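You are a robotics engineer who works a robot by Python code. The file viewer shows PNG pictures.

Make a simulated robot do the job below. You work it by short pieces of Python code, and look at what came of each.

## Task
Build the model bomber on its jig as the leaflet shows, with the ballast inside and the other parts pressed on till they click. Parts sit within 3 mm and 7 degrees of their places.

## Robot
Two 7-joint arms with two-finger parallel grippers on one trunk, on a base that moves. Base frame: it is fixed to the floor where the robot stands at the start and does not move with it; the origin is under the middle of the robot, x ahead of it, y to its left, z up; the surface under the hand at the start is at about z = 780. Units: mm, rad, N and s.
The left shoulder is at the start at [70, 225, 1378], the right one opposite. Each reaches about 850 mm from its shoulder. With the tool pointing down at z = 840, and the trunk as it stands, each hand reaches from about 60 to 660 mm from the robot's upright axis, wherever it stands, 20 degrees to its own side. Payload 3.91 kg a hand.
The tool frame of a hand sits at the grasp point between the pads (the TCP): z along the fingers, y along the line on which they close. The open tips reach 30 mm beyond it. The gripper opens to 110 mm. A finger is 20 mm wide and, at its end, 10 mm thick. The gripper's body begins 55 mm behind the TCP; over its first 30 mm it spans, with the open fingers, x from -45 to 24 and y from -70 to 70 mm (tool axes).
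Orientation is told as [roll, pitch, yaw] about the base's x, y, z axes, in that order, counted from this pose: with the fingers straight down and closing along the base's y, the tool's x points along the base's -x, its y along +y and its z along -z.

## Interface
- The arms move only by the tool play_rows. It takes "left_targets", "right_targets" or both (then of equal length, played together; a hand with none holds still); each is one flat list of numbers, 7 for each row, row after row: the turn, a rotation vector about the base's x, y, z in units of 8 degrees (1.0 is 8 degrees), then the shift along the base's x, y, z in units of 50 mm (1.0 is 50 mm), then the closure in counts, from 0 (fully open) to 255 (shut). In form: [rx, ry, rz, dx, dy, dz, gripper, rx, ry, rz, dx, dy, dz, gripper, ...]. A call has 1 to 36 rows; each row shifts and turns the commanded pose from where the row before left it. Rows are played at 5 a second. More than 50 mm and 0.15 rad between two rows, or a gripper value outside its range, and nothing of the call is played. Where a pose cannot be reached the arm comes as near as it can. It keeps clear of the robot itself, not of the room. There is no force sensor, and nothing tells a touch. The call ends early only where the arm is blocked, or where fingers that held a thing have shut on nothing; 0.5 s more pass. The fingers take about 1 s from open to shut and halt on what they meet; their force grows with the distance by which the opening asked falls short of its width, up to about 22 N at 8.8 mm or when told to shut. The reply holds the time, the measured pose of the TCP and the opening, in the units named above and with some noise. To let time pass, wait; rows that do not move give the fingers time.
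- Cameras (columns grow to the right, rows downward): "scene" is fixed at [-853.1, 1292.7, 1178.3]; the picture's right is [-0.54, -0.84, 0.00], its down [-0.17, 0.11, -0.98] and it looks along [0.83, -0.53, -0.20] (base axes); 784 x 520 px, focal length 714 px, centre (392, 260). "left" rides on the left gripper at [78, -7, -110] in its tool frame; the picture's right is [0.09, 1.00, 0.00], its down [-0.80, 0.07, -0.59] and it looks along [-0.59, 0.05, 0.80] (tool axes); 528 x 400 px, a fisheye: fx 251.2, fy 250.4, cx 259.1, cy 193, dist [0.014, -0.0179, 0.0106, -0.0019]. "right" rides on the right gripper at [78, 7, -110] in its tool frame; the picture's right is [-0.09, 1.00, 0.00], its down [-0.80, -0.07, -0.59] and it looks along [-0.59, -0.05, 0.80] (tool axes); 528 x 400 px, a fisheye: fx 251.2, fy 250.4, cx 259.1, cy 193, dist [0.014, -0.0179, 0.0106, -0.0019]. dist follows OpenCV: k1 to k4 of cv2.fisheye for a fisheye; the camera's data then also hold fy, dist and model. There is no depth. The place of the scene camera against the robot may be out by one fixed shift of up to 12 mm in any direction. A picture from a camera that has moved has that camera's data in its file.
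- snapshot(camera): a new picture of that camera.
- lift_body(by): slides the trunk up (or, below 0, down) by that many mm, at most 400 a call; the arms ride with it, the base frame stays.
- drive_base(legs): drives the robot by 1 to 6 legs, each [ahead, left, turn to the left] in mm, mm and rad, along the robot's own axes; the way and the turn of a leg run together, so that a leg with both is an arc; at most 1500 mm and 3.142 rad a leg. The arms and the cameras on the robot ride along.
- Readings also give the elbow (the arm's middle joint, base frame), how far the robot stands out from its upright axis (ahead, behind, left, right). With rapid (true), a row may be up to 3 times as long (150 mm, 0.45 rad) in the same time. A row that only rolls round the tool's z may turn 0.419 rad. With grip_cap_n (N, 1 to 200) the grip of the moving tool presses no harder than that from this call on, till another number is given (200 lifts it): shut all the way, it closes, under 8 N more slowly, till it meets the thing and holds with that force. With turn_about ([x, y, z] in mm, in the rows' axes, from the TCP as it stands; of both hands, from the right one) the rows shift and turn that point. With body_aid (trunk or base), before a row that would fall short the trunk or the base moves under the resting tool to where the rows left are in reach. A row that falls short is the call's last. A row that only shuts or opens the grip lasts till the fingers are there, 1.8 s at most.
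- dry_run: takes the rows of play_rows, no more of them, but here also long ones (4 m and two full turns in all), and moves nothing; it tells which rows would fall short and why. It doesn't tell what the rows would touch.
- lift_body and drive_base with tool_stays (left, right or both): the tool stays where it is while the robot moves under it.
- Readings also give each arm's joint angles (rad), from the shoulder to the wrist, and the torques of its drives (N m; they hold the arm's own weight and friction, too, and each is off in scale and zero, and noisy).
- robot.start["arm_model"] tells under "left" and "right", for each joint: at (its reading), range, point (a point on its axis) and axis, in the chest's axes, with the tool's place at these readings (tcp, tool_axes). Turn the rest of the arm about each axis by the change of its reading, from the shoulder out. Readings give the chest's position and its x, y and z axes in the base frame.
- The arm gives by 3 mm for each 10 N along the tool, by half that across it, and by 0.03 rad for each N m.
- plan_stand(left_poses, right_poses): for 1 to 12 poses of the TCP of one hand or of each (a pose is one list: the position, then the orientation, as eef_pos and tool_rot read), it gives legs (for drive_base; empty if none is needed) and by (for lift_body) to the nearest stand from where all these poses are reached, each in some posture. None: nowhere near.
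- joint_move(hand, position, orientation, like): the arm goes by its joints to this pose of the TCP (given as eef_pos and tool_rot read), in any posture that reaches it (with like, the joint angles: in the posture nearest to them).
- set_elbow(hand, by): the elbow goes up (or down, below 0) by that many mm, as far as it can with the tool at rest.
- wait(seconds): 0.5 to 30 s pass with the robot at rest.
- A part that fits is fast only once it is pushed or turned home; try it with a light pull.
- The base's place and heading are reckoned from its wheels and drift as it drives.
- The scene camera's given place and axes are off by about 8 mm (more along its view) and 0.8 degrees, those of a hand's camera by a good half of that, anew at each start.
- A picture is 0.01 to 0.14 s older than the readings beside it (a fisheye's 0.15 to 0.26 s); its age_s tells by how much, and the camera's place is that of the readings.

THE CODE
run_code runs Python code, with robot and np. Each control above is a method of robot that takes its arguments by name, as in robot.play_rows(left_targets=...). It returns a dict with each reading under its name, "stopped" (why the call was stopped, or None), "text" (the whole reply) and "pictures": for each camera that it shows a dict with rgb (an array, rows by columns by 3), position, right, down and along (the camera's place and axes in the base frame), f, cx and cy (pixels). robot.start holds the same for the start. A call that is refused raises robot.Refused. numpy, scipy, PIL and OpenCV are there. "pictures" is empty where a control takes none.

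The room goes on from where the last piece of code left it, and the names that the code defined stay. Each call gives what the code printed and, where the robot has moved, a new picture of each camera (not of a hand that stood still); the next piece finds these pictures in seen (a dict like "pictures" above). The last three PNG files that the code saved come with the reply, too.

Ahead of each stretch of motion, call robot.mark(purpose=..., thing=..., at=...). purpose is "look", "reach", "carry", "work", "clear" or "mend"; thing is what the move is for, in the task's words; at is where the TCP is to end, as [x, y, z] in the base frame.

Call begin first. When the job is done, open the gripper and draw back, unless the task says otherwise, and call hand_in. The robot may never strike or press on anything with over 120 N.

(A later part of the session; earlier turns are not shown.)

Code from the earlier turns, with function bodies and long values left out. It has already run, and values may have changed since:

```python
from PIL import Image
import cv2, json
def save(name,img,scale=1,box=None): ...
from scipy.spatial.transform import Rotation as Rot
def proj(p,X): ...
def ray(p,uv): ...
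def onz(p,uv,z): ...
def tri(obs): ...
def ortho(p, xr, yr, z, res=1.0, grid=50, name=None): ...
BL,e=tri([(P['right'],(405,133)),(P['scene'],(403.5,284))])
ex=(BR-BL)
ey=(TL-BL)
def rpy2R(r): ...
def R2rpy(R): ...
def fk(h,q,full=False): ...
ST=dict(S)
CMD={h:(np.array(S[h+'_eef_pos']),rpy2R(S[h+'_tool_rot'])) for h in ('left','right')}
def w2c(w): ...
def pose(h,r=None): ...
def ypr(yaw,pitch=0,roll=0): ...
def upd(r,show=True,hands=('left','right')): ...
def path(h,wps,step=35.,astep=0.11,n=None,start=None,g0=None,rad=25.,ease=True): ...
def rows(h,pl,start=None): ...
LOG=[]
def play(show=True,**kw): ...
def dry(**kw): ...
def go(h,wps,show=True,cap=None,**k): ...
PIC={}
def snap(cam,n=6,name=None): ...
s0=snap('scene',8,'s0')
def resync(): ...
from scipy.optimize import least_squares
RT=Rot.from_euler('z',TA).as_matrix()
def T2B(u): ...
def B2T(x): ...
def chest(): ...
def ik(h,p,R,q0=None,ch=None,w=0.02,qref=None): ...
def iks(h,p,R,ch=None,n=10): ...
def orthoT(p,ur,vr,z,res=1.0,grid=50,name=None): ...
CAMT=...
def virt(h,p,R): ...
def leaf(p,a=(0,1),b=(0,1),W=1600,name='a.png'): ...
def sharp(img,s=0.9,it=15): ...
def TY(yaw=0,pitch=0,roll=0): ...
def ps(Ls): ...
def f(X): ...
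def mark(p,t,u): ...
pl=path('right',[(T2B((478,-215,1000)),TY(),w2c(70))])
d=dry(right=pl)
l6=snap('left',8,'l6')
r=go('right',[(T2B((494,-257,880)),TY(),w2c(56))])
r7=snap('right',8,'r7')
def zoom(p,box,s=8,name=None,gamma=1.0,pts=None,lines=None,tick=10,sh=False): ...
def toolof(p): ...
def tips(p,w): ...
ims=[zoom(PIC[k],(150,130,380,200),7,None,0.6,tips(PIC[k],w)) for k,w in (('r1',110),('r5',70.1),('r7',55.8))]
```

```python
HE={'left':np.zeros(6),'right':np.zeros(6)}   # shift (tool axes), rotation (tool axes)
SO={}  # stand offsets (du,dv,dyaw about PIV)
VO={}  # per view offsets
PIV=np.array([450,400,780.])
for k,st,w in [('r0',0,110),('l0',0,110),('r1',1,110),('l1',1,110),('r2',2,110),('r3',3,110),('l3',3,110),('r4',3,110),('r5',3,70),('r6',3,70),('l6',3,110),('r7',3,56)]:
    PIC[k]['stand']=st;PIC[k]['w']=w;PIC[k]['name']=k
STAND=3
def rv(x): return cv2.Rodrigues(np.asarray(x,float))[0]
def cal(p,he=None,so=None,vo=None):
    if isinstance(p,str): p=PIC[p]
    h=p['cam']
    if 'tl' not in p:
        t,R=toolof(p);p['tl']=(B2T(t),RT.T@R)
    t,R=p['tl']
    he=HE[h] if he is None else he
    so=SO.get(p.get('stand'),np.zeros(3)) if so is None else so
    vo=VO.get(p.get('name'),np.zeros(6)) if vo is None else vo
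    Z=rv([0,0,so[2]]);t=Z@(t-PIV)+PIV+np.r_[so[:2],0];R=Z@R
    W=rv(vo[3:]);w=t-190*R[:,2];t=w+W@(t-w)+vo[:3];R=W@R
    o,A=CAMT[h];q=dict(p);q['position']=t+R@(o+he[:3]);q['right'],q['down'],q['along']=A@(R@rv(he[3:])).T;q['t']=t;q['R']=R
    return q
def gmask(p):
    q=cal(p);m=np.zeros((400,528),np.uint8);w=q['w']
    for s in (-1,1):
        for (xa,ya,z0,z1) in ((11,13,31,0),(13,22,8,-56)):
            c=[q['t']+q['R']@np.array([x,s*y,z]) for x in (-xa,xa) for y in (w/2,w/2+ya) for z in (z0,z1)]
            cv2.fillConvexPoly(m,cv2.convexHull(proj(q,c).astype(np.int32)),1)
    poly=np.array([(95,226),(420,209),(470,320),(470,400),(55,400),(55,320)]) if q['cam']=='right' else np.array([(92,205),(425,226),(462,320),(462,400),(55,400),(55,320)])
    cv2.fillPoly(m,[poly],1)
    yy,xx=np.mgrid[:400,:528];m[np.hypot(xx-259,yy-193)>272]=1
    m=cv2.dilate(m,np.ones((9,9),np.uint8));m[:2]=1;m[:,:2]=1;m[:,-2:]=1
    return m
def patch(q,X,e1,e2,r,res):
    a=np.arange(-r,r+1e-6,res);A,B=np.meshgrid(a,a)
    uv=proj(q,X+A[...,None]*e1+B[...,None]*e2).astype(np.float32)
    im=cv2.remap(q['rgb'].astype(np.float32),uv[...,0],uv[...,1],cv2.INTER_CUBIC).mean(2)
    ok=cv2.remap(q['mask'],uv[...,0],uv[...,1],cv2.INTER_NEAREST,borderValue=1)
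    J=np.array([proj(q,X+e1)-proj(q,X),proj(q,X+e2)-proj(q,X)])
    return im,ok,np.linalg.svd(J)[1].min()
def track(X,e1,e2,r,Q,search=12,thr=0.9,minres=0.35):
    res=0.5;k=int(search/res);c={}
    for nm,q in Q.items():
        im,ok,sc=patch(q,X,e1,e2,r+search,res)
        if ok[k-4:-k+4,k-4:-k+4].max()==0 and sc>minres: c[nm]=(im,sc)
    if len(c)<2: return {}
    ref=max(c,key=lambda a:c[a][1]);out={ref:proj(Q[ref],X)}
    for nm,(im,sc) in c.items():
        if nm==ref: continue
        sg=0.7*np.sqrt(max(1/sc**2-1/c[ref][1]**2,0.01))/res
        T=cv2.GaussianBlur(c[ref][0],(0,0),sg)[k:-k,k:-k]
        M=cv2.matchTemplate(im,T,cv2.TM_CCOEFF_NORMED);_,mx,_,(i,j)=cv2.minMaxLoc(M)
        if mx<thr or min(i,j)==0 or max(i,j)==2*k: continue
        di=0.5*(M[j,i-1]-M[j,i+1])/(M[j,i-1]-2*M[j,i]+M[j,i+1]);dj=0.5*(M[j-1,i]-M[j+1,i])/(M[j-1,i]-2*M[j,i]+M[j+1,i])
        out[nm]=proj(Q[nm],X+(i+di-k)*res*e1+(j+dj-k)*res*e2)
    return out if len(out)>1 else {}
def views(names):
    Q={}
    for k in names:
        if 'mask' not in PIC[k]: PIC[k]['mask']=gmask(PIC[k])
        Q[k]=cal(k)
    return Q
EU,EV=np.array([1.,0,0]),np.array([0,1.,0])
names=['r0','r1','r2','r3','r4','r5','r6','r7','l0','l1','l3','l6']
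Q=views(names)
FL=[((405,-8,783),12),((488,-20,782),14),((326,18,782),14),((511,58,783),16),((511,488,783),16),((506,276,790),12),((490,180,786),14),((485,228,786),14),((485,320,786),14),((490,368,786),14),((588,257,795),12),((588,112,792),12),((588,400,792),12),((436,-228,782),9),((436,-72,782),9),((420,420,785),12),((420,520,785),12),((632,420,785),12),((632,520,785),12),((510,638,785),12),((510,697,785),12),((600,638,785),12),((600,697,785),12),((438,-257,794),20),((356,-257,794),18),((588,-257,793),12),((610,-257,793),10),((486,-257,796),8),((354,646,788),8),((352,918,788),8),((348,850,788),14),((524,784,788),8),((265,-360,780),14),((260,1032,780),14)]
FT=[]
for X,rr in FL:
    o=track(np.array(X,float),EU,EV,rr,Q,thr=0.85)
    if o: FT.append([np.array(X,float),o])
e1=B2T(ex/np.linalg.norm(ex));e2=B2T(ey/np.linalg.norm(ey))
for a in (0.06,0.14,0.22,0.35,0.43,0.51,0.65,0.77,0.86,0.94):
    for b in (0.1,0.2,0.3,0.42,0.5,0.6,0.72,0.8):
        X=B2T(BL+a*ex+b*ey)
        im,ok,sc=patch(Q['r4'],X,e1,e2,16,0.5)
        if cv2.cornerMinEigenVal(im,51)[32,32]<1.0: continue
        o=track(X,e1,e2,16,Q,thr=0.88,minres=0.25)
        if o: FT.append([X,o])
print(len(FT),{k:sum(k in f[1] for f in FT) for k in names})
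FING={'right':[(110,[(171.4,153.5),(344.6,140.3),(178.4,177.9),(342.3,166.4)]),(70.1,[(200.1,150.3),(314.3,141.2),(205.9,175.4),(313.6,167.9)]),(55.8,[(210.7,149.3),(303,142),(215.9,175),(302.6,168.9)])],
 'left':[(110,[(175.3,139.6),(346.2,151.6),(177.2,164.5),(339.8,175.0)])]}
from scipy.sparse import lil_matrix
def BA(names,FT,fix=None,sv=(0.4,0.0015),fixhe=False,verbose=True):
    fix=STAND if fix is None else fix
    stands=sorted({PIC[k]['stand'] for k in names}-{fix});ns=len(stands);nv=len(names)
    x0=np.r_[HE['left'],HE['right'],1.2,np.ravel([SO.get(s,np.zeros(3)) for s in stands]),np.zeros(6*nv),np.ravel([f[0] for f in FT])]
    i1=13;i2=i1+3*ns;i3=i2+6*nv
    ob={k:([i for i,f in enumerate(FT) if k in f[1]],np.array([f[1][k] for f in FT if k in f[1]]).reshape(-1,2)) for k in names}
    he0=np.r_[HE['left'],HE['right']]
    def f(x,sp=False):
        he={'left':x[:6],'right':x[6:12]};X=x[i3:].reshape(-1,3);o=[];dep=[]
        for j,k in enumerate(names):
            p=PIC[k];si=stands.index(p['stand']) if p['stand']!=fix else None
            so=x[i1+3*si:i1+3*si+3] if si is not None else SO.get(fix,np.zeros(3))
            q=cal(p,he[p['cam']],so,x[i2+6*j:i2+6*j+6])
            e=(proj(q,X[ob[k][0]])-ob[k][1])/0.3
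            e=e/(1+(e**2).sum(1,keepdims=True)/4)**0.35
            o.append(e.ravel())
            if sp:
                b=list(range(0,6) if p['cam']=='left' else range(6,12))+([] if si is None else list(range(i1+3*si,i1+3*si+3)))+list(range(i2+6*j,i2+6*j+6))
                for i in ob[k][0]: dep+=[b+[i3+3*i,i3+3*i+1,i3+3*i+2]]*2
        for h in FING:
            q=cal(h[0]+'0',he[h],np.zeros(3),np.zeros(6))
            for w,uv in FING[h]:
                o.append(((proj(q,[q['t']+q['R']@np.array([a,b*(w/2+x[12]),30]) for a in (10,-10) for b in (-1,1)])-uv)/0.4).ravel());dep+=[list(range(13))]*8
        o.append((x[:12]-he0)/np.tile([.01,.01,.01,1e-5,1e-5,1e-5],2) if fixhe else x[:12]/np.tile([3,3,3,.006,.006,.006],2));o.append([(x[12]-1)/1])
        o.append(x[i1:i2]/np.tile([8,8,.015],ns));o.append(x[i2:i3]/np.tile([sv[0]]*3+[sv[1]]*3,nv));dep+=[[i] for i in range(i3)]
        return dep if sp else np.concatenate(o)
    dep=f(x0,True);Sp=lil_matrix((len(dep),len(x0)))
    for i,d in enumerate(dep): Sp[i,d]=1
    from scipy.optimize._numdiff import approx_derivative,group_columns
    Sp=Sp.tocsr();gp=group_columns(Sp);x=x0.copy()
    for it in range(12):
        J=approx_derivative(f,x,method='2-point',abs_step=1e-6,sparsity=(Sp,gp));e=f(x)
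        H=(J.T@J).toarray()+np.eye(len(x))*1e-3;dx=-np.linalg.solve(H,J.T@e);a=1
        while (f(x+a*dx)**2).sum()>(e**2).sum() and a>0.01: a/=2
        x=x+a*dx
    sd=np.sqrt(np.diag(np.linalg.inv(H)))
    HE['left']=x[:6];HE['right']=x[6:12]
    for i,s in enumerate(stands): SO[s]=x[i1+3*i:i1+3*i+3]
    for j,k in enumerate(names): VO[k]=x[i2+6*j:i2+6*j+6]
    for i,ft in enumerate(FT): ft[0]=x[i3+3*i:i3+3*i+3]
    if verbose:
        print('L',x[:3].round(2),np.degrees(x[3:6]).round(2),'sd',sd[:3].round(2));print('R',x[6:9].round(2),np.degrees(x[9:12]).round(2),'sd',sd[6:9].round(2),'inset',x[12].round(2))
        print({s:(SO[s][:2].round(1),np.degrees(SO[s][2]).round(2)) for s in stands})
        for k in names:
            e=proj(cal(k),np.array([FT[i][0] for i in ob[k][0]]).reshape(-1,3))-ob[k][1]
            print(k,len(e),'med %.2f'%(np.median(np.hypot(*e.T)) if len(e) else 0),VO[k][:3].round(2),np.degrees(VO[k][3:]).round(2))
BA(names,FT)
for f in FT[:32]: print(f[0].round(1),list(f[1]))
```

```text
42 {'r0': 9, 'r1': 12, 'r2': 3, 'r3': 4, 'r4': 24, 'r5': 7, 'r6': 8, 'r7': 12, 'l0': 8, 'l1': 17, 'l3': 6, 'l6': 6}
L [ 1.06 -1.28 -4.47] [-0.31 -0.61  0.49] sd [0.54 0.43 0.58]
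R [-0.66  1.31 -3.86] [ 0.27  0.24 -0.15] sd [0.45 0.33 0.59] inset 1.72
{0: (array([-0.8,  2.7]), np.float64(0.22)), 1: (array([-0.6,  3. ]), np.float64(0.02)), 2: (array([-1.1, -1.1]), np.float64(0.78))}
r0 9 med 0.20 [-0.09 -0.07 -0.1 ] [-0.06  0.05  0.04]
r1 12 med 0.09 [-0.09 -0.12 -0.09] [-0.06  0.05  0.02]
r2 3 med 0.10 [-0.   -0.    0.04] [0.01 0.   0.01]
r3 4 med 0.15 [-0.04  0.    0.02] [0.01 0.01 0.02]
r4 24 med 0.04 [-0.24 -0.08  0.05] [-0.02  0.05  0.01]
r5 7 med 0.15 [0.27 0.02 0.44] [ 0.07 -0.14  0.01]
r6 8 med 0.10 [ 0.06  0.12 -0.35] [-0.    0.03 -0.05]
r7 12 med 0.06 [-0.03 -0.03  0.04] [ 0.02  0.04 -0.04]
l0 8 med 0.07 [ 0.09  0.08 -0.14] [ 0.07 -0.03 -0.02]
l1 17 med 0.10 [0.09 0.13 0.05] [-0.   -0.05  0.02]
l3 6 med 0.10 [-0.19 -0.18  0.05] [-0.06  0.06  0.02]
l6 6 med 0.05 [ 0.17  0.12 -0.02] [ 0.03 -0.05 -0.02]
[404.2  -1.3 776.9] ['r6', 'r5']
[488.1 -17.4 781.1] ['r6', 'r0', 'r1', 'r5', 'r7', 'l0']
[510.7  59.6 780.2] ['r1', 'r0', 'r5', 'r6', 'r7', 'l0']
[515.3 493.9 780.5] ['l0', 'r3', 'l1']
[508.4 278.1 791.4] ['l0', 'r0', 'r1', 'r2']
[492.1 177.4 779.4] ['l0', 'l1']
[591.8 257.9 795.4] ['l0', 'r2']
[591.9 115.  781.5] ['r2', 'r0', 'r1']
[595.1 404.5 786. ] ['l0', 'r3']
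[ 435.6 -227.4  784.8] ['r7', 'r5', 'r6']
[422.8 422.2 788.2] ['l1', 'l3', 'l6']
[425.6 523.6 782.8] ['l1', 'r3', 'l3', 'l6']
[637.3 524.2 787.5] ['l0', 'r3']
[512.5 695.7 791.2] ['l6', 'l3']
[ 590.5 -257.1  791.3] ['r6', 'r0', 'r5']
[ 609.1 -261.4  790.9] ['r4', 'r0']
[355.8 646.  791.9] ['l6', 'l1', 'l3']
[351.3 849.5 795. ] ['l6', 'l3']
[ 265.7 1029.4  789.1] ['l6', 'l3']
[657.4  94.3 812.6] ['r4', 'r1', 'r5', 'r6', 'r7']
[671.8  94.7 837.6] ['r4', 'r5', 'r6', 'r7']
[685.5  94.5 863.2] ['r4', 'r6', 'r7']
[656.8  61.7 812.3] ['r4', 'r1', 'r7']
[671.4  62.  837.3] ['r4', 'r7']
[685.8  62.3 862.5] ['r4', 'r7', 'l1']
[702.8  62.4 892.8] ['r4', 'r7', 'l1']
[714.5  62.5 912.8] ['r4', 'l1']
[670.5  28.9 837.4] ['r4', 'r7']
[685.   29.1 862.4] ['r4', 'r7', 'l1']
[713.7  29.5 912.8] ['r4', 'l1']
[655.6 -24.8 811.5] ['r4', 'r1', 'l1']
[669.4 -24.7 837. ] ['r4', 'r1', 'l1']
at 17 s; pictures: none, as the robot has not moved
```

```python
def ov(p,ur,vr,z,res=0.1,tick=10,gamma=0.8,pts=None,lines=None,sh=True,norm=False):
    q=cal(p) if (isinstance(p,str) or 't' not in p) else p
    us=np.arange(ur[1],ur[0],-res);vs=np.arange(vr[1],vr[0],-res);U,V=np.meshgrid(us,vs,indexing='ij')
    uv=proj(q,np.stack([U,V,np.full(U.shape,float(z))],-1)).astype(np.float32)
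    im=q['rgb'].astype(np.float32)
    if sh: im=sharp(im,0.7,6)
    o=cv2.remap(im,uv[...,0],uv[...,1],cv2.INTER_CUBIC)
    if norm: a,b=np.percentile(o,[1,99]);o=(o-a)/(b-a)*255
    o=((np.clip(o,0,255)/255)**gamma*255).astype(np.uint8)
    px=lambda X:np.stack([(vr[1]-X[...,1])/res,(ur[1]-X[...,0])/res],-1)
    def lift(X):
        X=np.array(X,float)
        if X.shape[-1]==3: c=q['position'];X=c+(X-c)*((z-c[2])/(X[...,2:]-c[2]))
        return X
    for u in np.arange(np.ceil(ur[0]/tick)*tick,ur[1],tick):
        c=int(round((ur[1]-u)/res));cv2.line(o,(0,c),(8,c),(255,0,0),1);cv2.putText(o,'%d'%u,(10,c+4),0,0.4,(255,0,0),1)
    for v in np.arange(np.ceil(vr[0]/tick)*tick,vr[1],tick):
        c=int(round((vr[1]-v)/res));cv2.line(o,(c,0),(c,8),(255,0,0),1);cv2.putText(o,'%d'%v,(c-12,20),0,0.4,(255,0,0),1)
    for X in (pts if pts is not None else []):
        c=px(lift(X));cv2.drawMarker(o,(int(round(c[0])),int(round(c[1]))),(255,0,255),cv2.MARKER_CROSS,9,1)
    cols=[(0,255,255),(255,0,255),(255,0,0),(0,0,255)]
    for L in (lines or []):
        col=cols[0]
        if isinstance(L,tuple) and len(L)==2 and isinstance(L[1],int): L,col=L[0],cols[L[1]]
        cv2.polylines(o,[np.round(px(lift(L))).astype(np.int32)],False,col,1,cv2.LINE_AA)
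    return o
def hs(ims,name='a.png'):
    H=max(i.shape[0] for i in ims);Image.fromarray(np.hstack([np.pad(i,((0,H-i.shape[0]),(0,0),(0,0))) for i in ims])).save(name)
def vs_(ims,name='a.png'):
    W=max(i.shape[1] for i in ims);Image.fromarray(np.vstack([np.pad(i,((0,0),(0,W-i.shape[1]),(0,0))) for i in ims])).save(name)
hs([ov(k,(380,620),(-287,-227),793,0.2) for k in ('r0','r1','r5','r6','r7')],'a.png')
hs([ov(k,(280,450),(-287,-227),793,0.2) for k in ('r0','r1','r5')],'b.png')
zoom(s0,(540,255,620,290),16,'c.png',0.7);
```

```text
at 17 s; pictures: a.png, b.png, c.png
```

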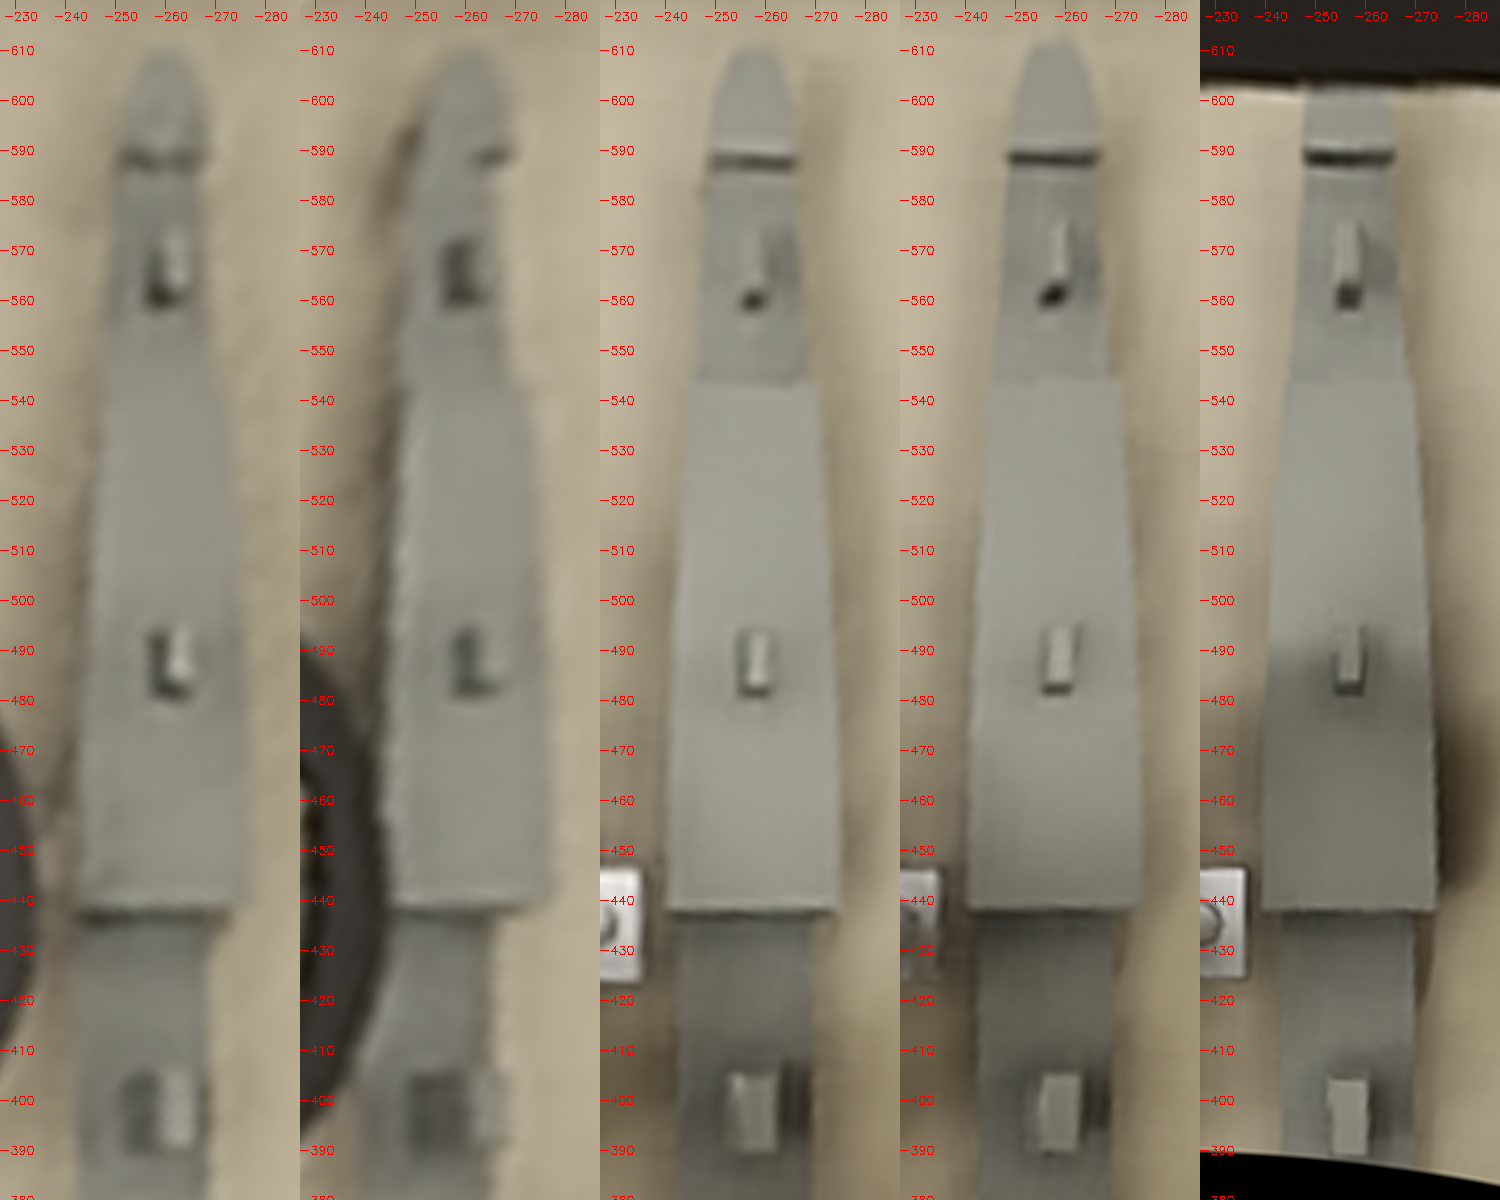

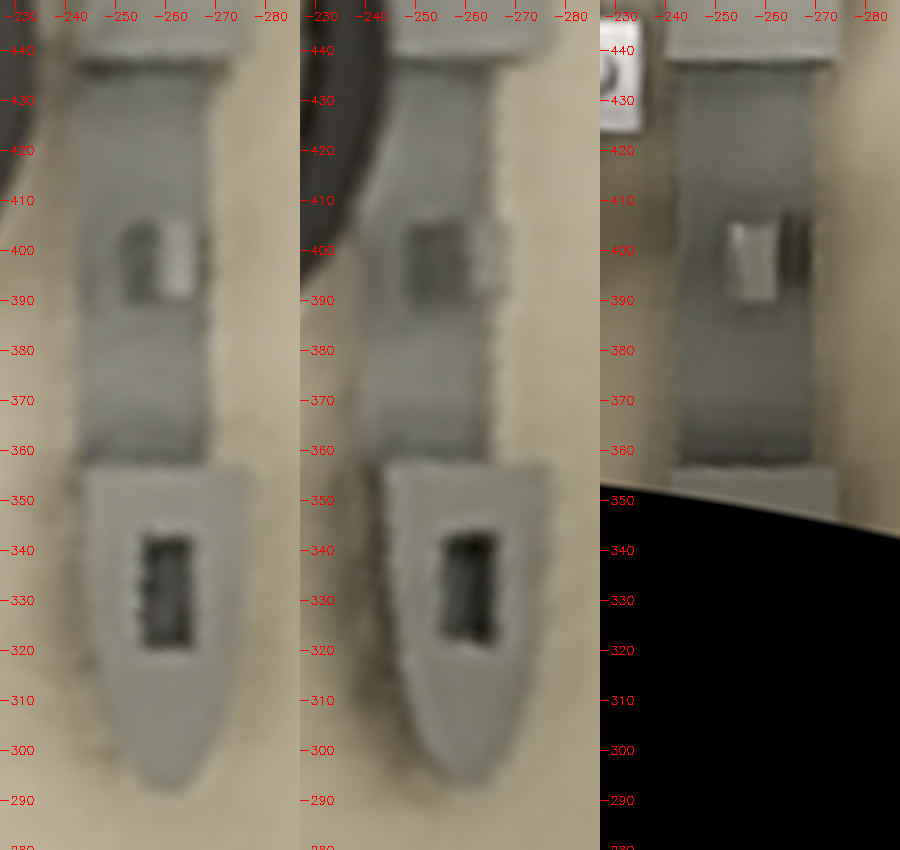

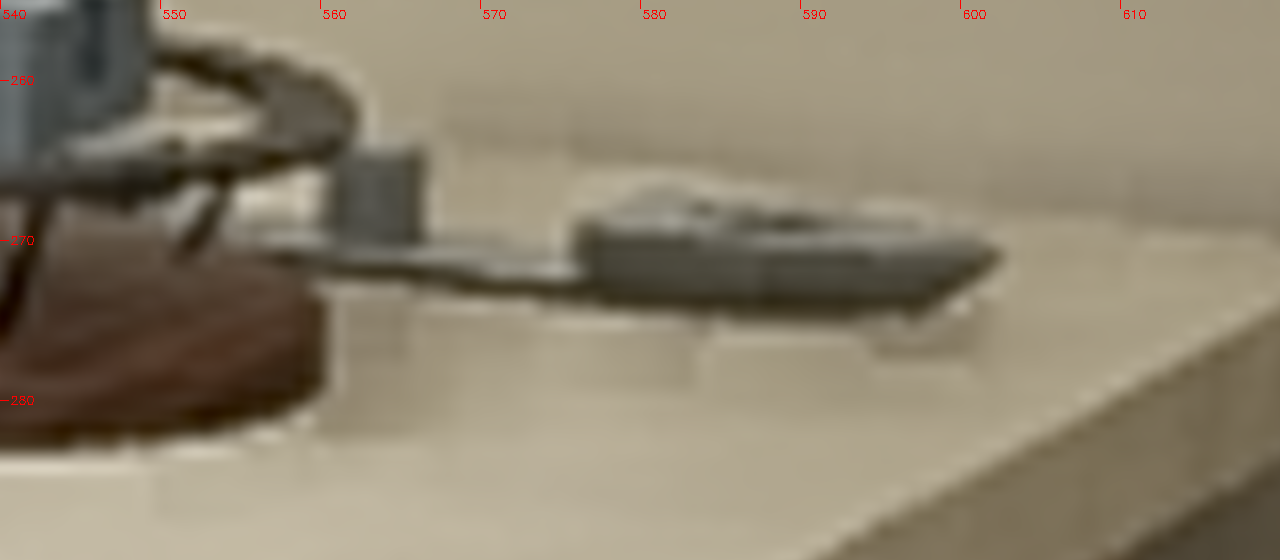

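```python
def gt(h,wps,**k):
    return go(h,[((None if w[0] is None else T2B(w[0])),)+tuple(w[1:]) for w in wps],show=False,**k)
def pt(h,wps,**k):
    return path(h,[((None if w[0] is None else T2B(w[0])),)+tuple(w[1:]) for w in wps],**k)
def tpose(h,r):
    p=dict(r['pictures'][h]);p['cam']=h;t,R=toolof(p);return B2T(t),RT.T@R
def rep(h,r):
    t,R=tpose(h,r) if h in r.get('pictures',{}) else (B2T(pose(h,r)[0]),RT.T@pose(h,r)[1])
    print('t',r['time'],r['stopped'],h,t.round(1),'rpy',np.degrees(R2rpy(R)).round(2),'err',(t-B2T(CMD[h][0])).round(1),'w',r[h+'_gripper_width'],'q',np.round(r[h+'_joint angles'],2),'tau',r[h+'_joint torques'])
    return r
def grip(h,c,cap=None):
    return rep(h,play(False,**{h:[(CMD[h][0],CMD[h][1],c)]},**({'grip_cap_n':cap} if cap else {})))
def shot(h,name,n=8):
    p=snap(h,n,name);p['stand']=STAND;p['w']=ST[h+'_gripper_width'];p['name']=name;return p
R_='right';L_='left'
mark('reach','lower fuselage half',(490,-257,812.5))
rep(R_,gt(R_,[((491,-257,865),TY(),w2c(44)),((490,-257,813),TY(),w2c(44))],step=16,rad=8))
shot(R_,'r8');hs([ov('r8',(390,560),(-310,-190),795,0.15)])
```

```text
t 18.7 None right [ 490.3 -256.6  811.1] rpy [ 0.06  0.23 -0.01] err [ 0.3  0.4 -1.9] w 44.1 q [ 0.9   0.92 -1.26  0.82 -1.13 -0.12  1.4 ] tau [13.73, 8.51, 6.36, 0.4, 0.18, 0.04, 0.02]
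at 19 s; pictures: scene, right, a.png
```

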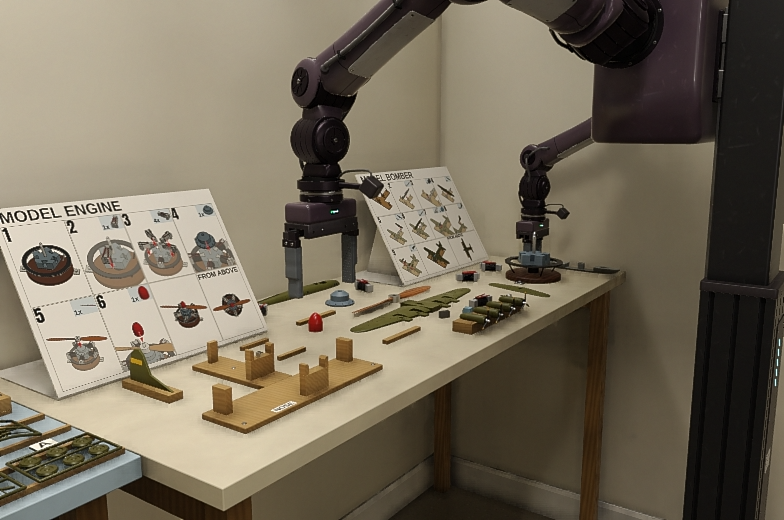

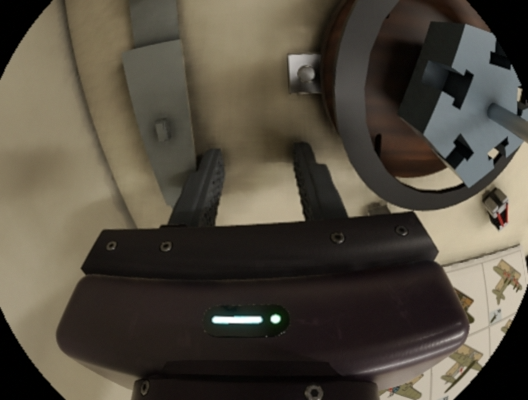

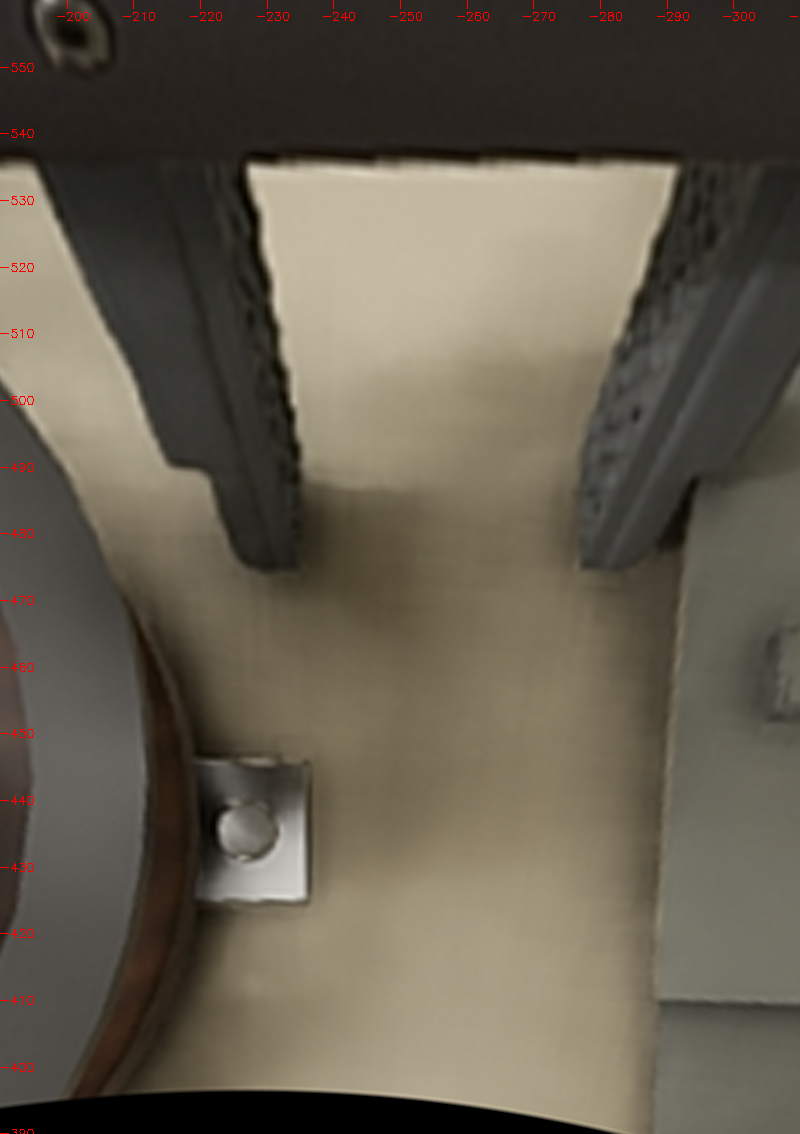

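```python
pl=pt(R_,[((491,-257,865),TY(),w2c(44)),((490,-257,813),TY(),w2c(44))],step=16,rad=8,start=LOG[-2][0]['right'],g0=w2c(56))
print(np.reshape(rows(R_,pl,LOG[-2][0]['right']),(-1,7)).round(3))
s4=snap('scene',8,'s4')
zoom(s4,(400,220,660,520),5,'a.png',0.5,tick=20)
zoom(s4,(110,300,440,500),5,'b.png',0.8,tick=20)
zoom(PIC['r8'],(0,0,300,260),5,'c.png',0.8,tick=20);
```

```text
[[ -0.     -0.      0.     -0.023  -0.01   -0.126 136.867]
 [ -0.     -0.      0.     -0.032  -0.013  -0.254 152.035]
 [ -0.     -0.      0.     -0.007  -0.003  -0.286 153.   ]
 [  0.      0.      0.     -0.005  -0.002  -0.287 153.   ]
 [  0.      0.      0.     -0.005  -0.002  -0.258 153.   ]
 [  0.      0.      0.     -0.002  -0.001  -0.129 153.   ]]
at 19 s; pictures: a.png, b.png, c.png
```

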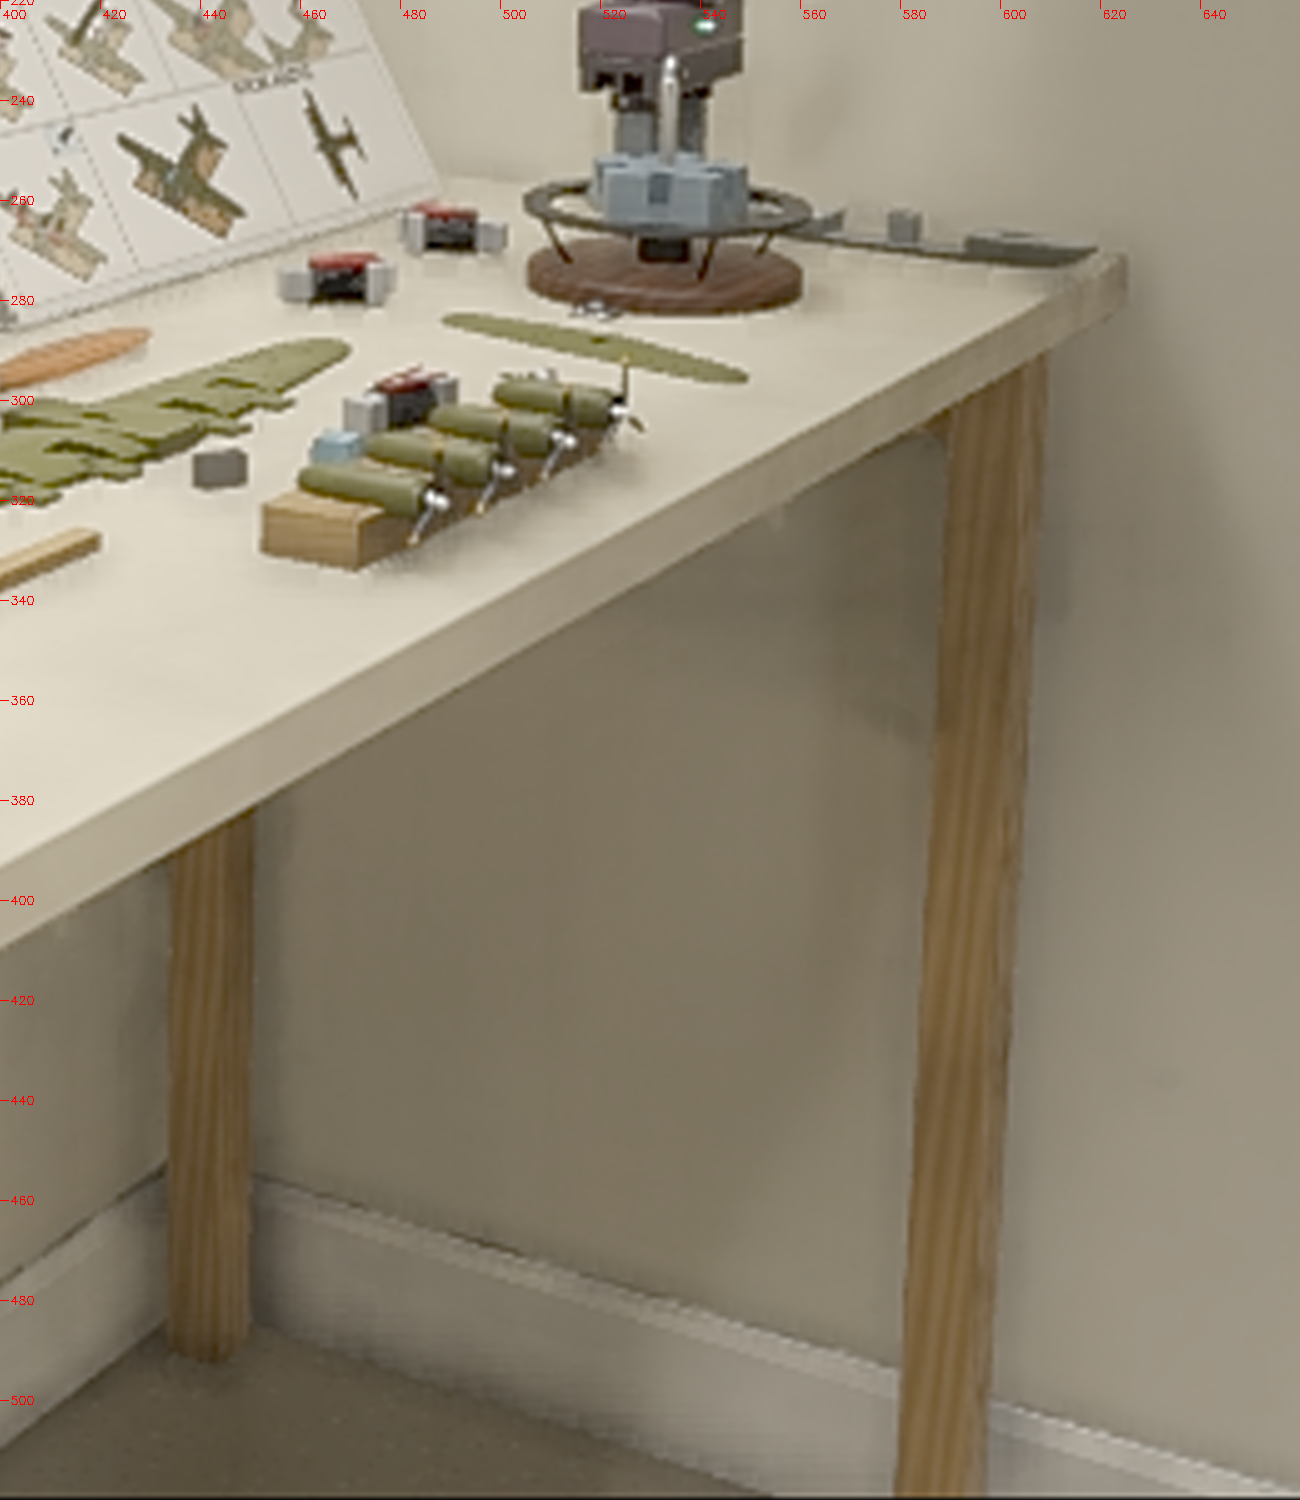

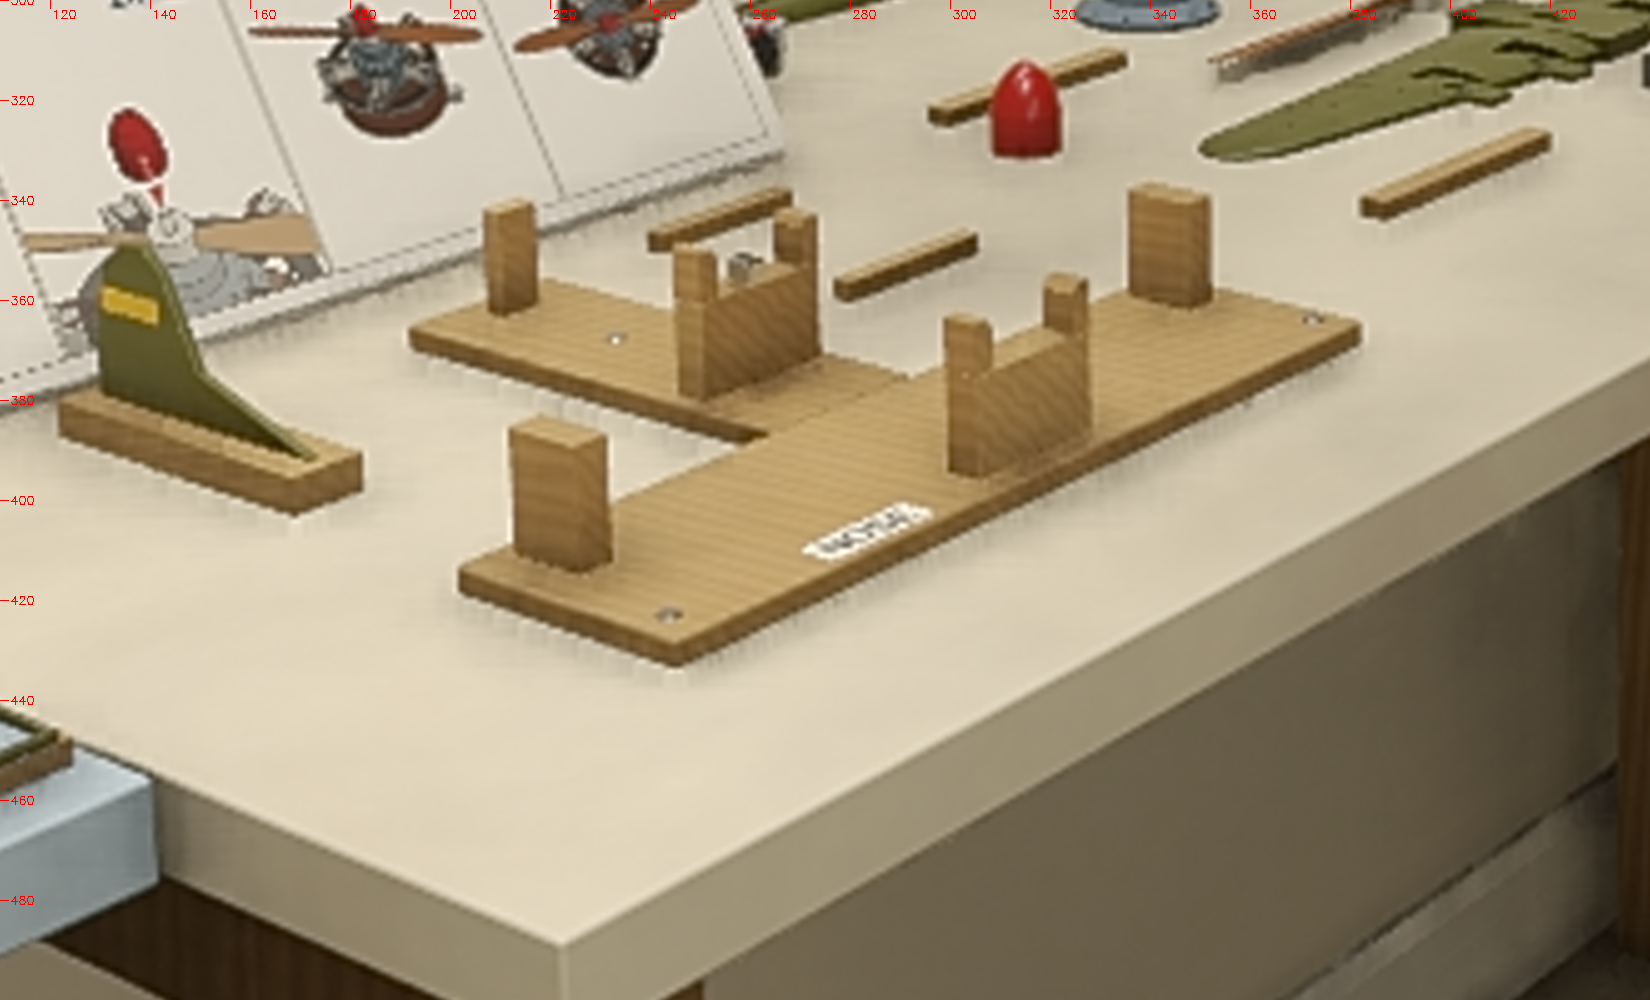

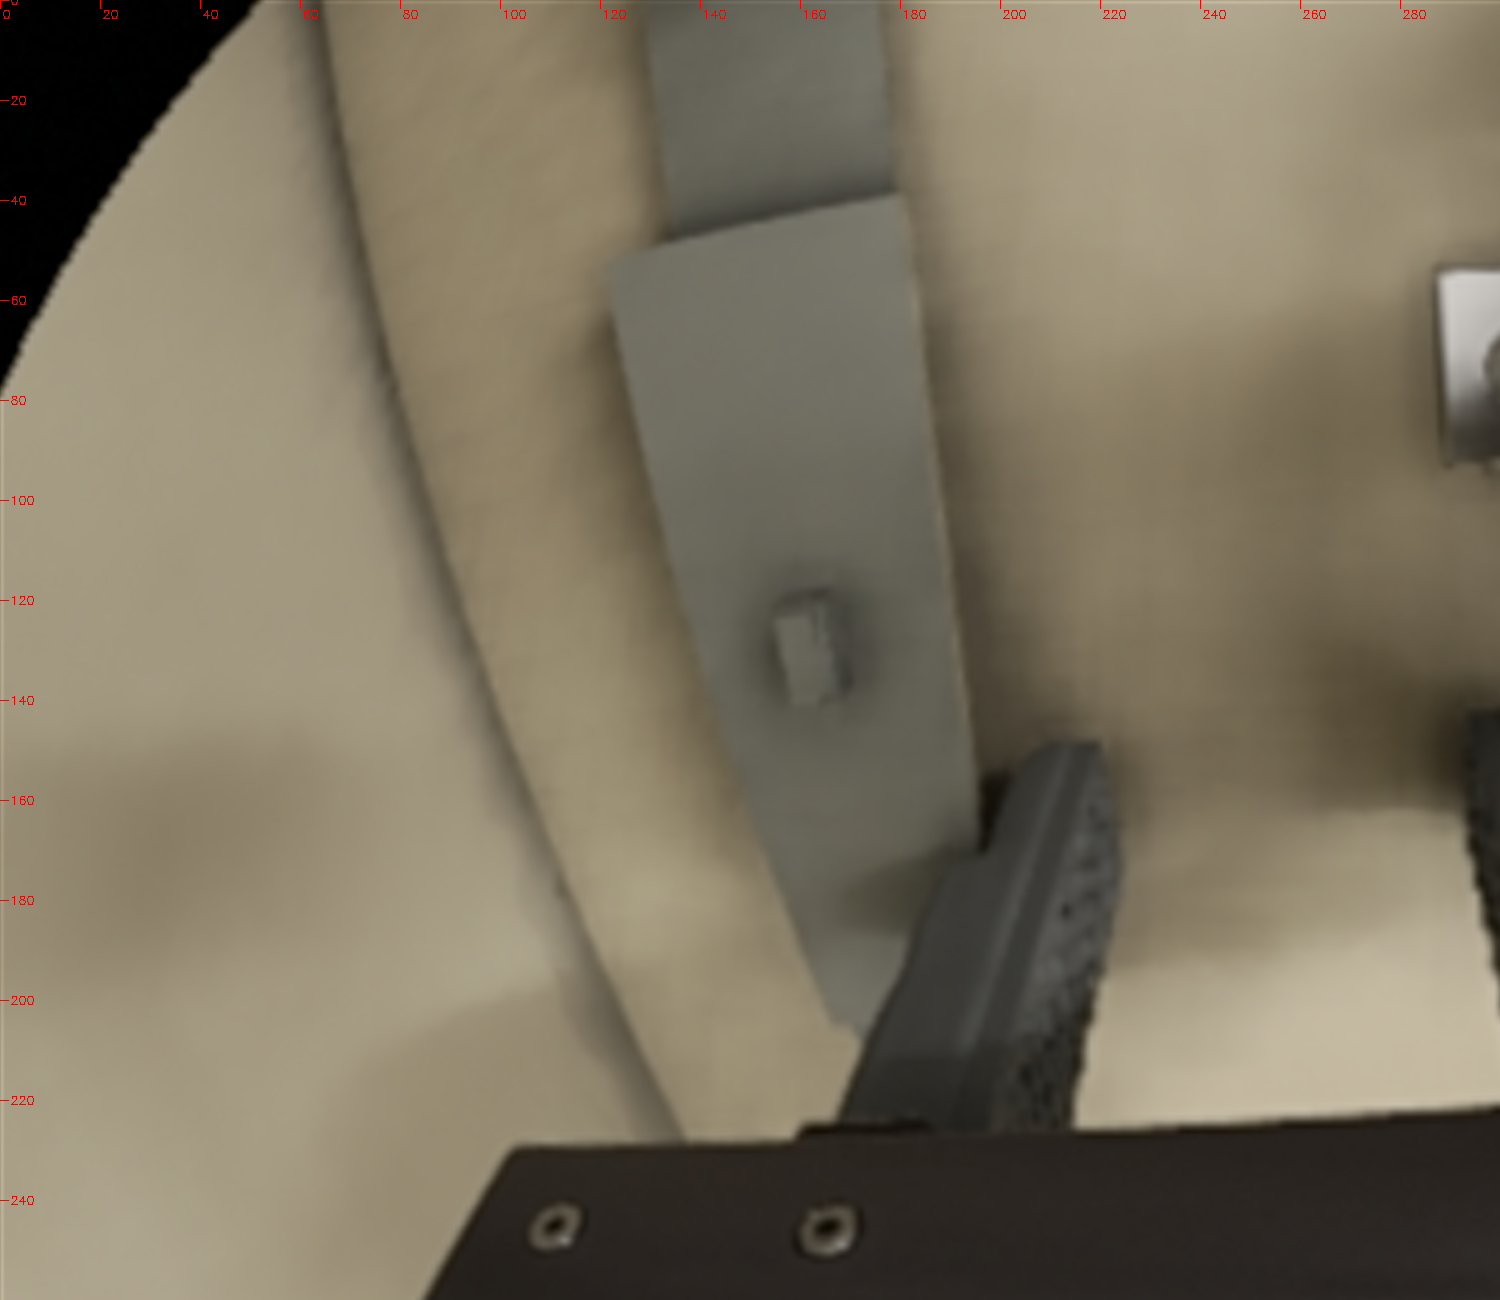

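```python
SP=[((355.8,646,790),(372.4,363.6)),((352.5,917,790),(243.6,422.8)),((522,784,790),(233.2,367.6)),((263,1036,780),(222.6,489.2)),((266,-362,780),(625.6,271)),((515.3,495,780.5),(351.2,330.5)),((510.7,58,780.2),(468,288.5)),((436,-151,888),(534.2,231.5)),((404.5,-7,784),(519.6,288.2))]
def scal(p,x=None):
    x=SC if x is None else x;q=dict(p);W=rv(x[3:]);q['position']=B2T(p['position'])+x[:3]
    for k in ('right','down','along'): q[k]=W@B2T(p[k])
    q['t']=0;return q
s=least_squares(lambda x:np.r_[(proj(scal(s0,x),[a for a,b in SP])-[b for a,b in SP]).ravel()/0.7,x/[12,12,12,.015,.015,.015]],np.zeros(6));SC=s.x;print(SC,s.fun.round(1))
q=scal(s0)
print('skirting foot',onz(q,[(452,484),(555,519)],0).round(),'leg',onz(q,[(443,492),(449.5,488)],0).round(),'back',onz(q,[(400,509),(433,485)],0).round())
for z in (90,100,110,120): print(z,onz(q,[(452,454.5),(579,494),(655,517)],z).round().tolist())
q=cal('r8');print('table edge',onz(q,[(65,0),(80,80),(105,155),(137,227)],780).round(1))
print(onz(q,[(121.5,52.5),(181,38.5),(166.5,205)],795).round(1))
hs([ov('r8',(390,540),(-370,-270),795,0.15)])
```

```text
[  8.33614763 -11.29403912  -9.47965915  -0.0073251   -0.00280359  -0.00194237] [-2.3  0.8  2.8 -0.1 -1.3 -0.  -0.2 -0.1  0.7 -1.  -0.4  0.  -1.3 -1.4  1.   3.9  0.9 -2.   0.7 -0.9 -0.8 -0.5 -0.2 -0.1]
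skirting foot [[ 786. -368.    0.]
 [ 428. -365.    0.]] leg [[ 783. -307.    0.]
 [ 779. -341.    0.]] back [[ 838. -144.    0.]
 [ 833. -327.    0.]]
90 [[801.0, -392.0, 90.0], [368.0, -389.0, 90.0], [150.0, -391.0, 90.0]]
100 [[791.0, -374.0, 100.0], [362.0, -371.0, 100.0], [146.0, -373.0, 100.0]]
110 [[781.0, -357.0, 110.0], [356.0, -354.0, 110.0], [142.0, -356.0, 110.0]]
120 [[771.0, -339.0, 120.0], [349.0, -336.0, 120.0], [138.0, -338.0, 120.0]]
table edge [[ 358.5 -367.9  780. ]
 [ 417.2 -368.8  780. ]
 [ 475.8 -368.3  780. ]
 [ 547.8 -368.4  780. ]]
[[ 409.4 -323.   795. ]
 [ 410.2 -287.9  795. ]
 [ 513.8 -322.7  795. ]]
at 19 s; pictures: a.png
```

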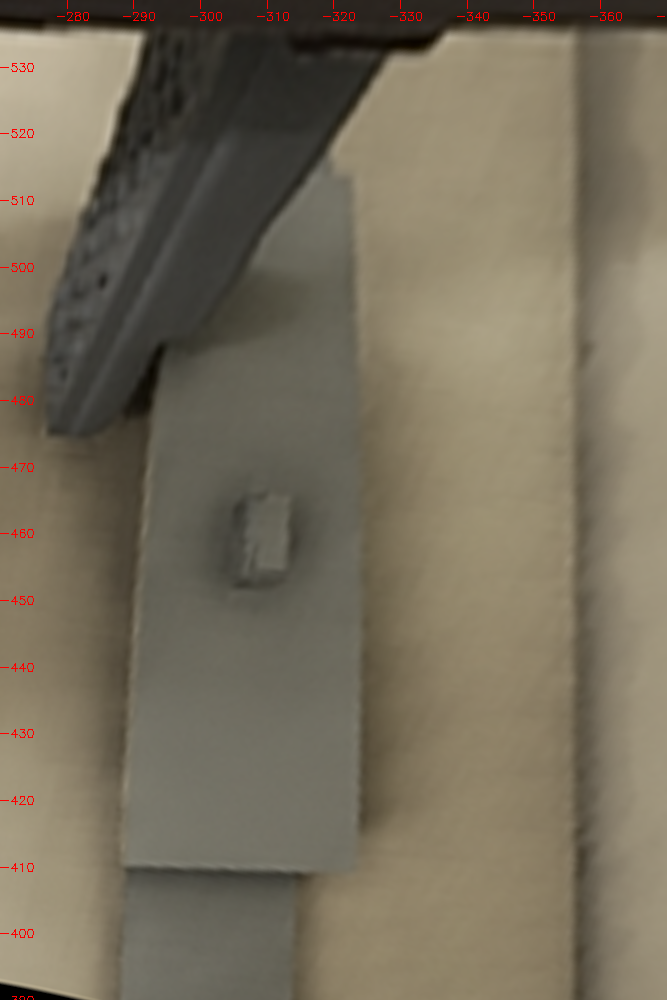

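```python
mark('mend','lower fuselage half',(461.5,-307.8,813))
rep(R_,gt(R_,[((490,-257,852),TY()),((461.5,-307.8,852),TY(-2.7),w2c(48)),((461.5,-307.8,840),TY(-2.7),w2c(48))],step=18,rad=10))
shot(R_,'r9');q=cal('r9');print(q['t'],ST['stands out'])
def foot(q,w=None,z=None):
    w=q['w'] if w is None else w;L=[]
    for s in (-1,1):
        X=np.array([q['t']+q['R']@np.array([x,s*y,30]) for x,y in ((10,w/2),(10,w/2+10),(-10,w/2+10),(-10,w/2),(10,w/2))])
        L.append(X[:,:2])
    return L
hs([ov('r9',(360,540),(-370,-250),795,0.17,lines=foot(q))])
```

```text
t 20.7 None right [ 461.9 -306.4  838.3] rpy [ 0.11  0.06 -2.76] err [ 0.4  1.4 -1.7] w 47.1 q [ 0.88  1.05 -1.21  0.88 -1.17 -0.08  1.38] tau [12.3, 9.88, 6.66, 0.08, 0.17, 0.03, 0.0]
[ 462.70907651 -307.7759361   838.37284919] [505.0, 265.0, 580.0, 602.0]
at 21 s; pictures: scene, right, a.png
```

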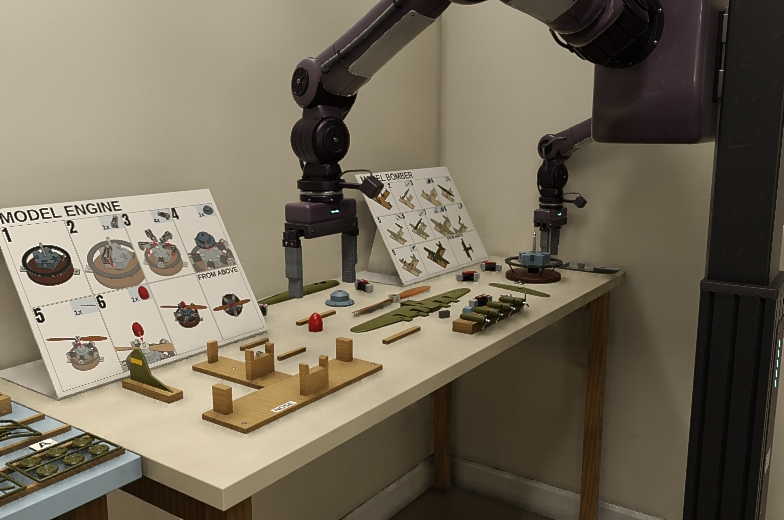

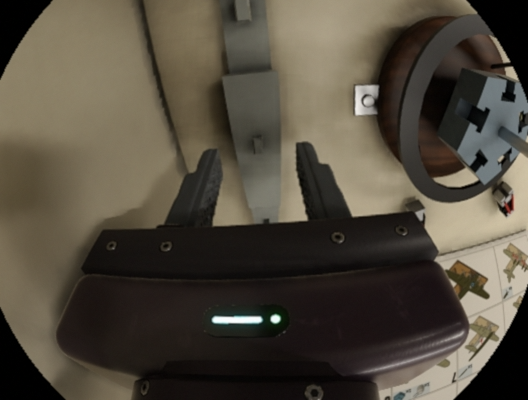

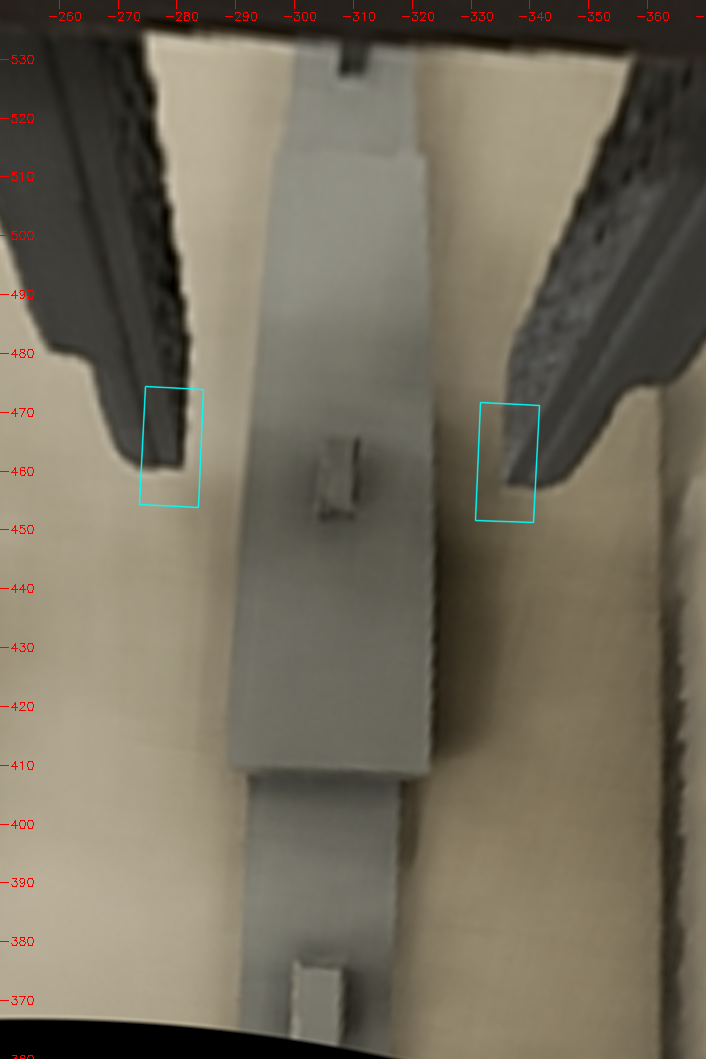

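```python
mark('reach','lower fuselage half',(461.5,-307.5,813))
rep(R_,gt(R_,[((461,-307.3,814),TY(-2.6))],step=12))
for i in range(4):
    r=robot.snapshot(camera=R_);print(tpose(R_,r)[0].round(2),r['pictures'][R_]['age_s'])
p=shot(R_,'r10',3)
a=p['rgb'][95:115,248:262].mean((0,1));print(a)
if a[0]-a[2]<22:
    grip(R_,255)
    shot(R_,'r11');q=cal('r11');print(q['t'])
    hs([ov(k,(360,520),(-350,-265),795,0.15,lines=foot(q)) for k in ('r10','r11')])
```

```text
t 22.1 None right [ 461.1 -308.1  812.6] rpy [ 0.11 -0.06 -2.76] err [ 0.1 -0.8 -1.4] w 47.1 q [ 0.86  1.   -1.22  0.79 -1.12 -0.07  1.34] tau [12.53, 10.01, 6.25, -0.07, 0.08, 0.09, 0.0]
[ 462.2  -308.28  812.33] 0.175
[ 462.2  -308.28  812.33] 0.175
[ 462.2  -308.28  812.33] 0.175
[ 462.2  -308.28  812.33] 0.175
[77.528564 75.7738   66.14401 ]
t 23.1 None right [ 460.4 -308.4  812.9] rpy [ 0.    0.11 -2.76] err [-0.6 -1.1 -1.1] w 28.9 q [ 0.86  1.   -1.22  0.79 -1.12 -0.07  1.34] tau [12.97, 9.77, 6.27, -0.11, 0.11, 0.14, -0.04]
[ 461.28635357 -308.54847577  814.29116498]
at 23 s; pictures: scene, right, a.png
```

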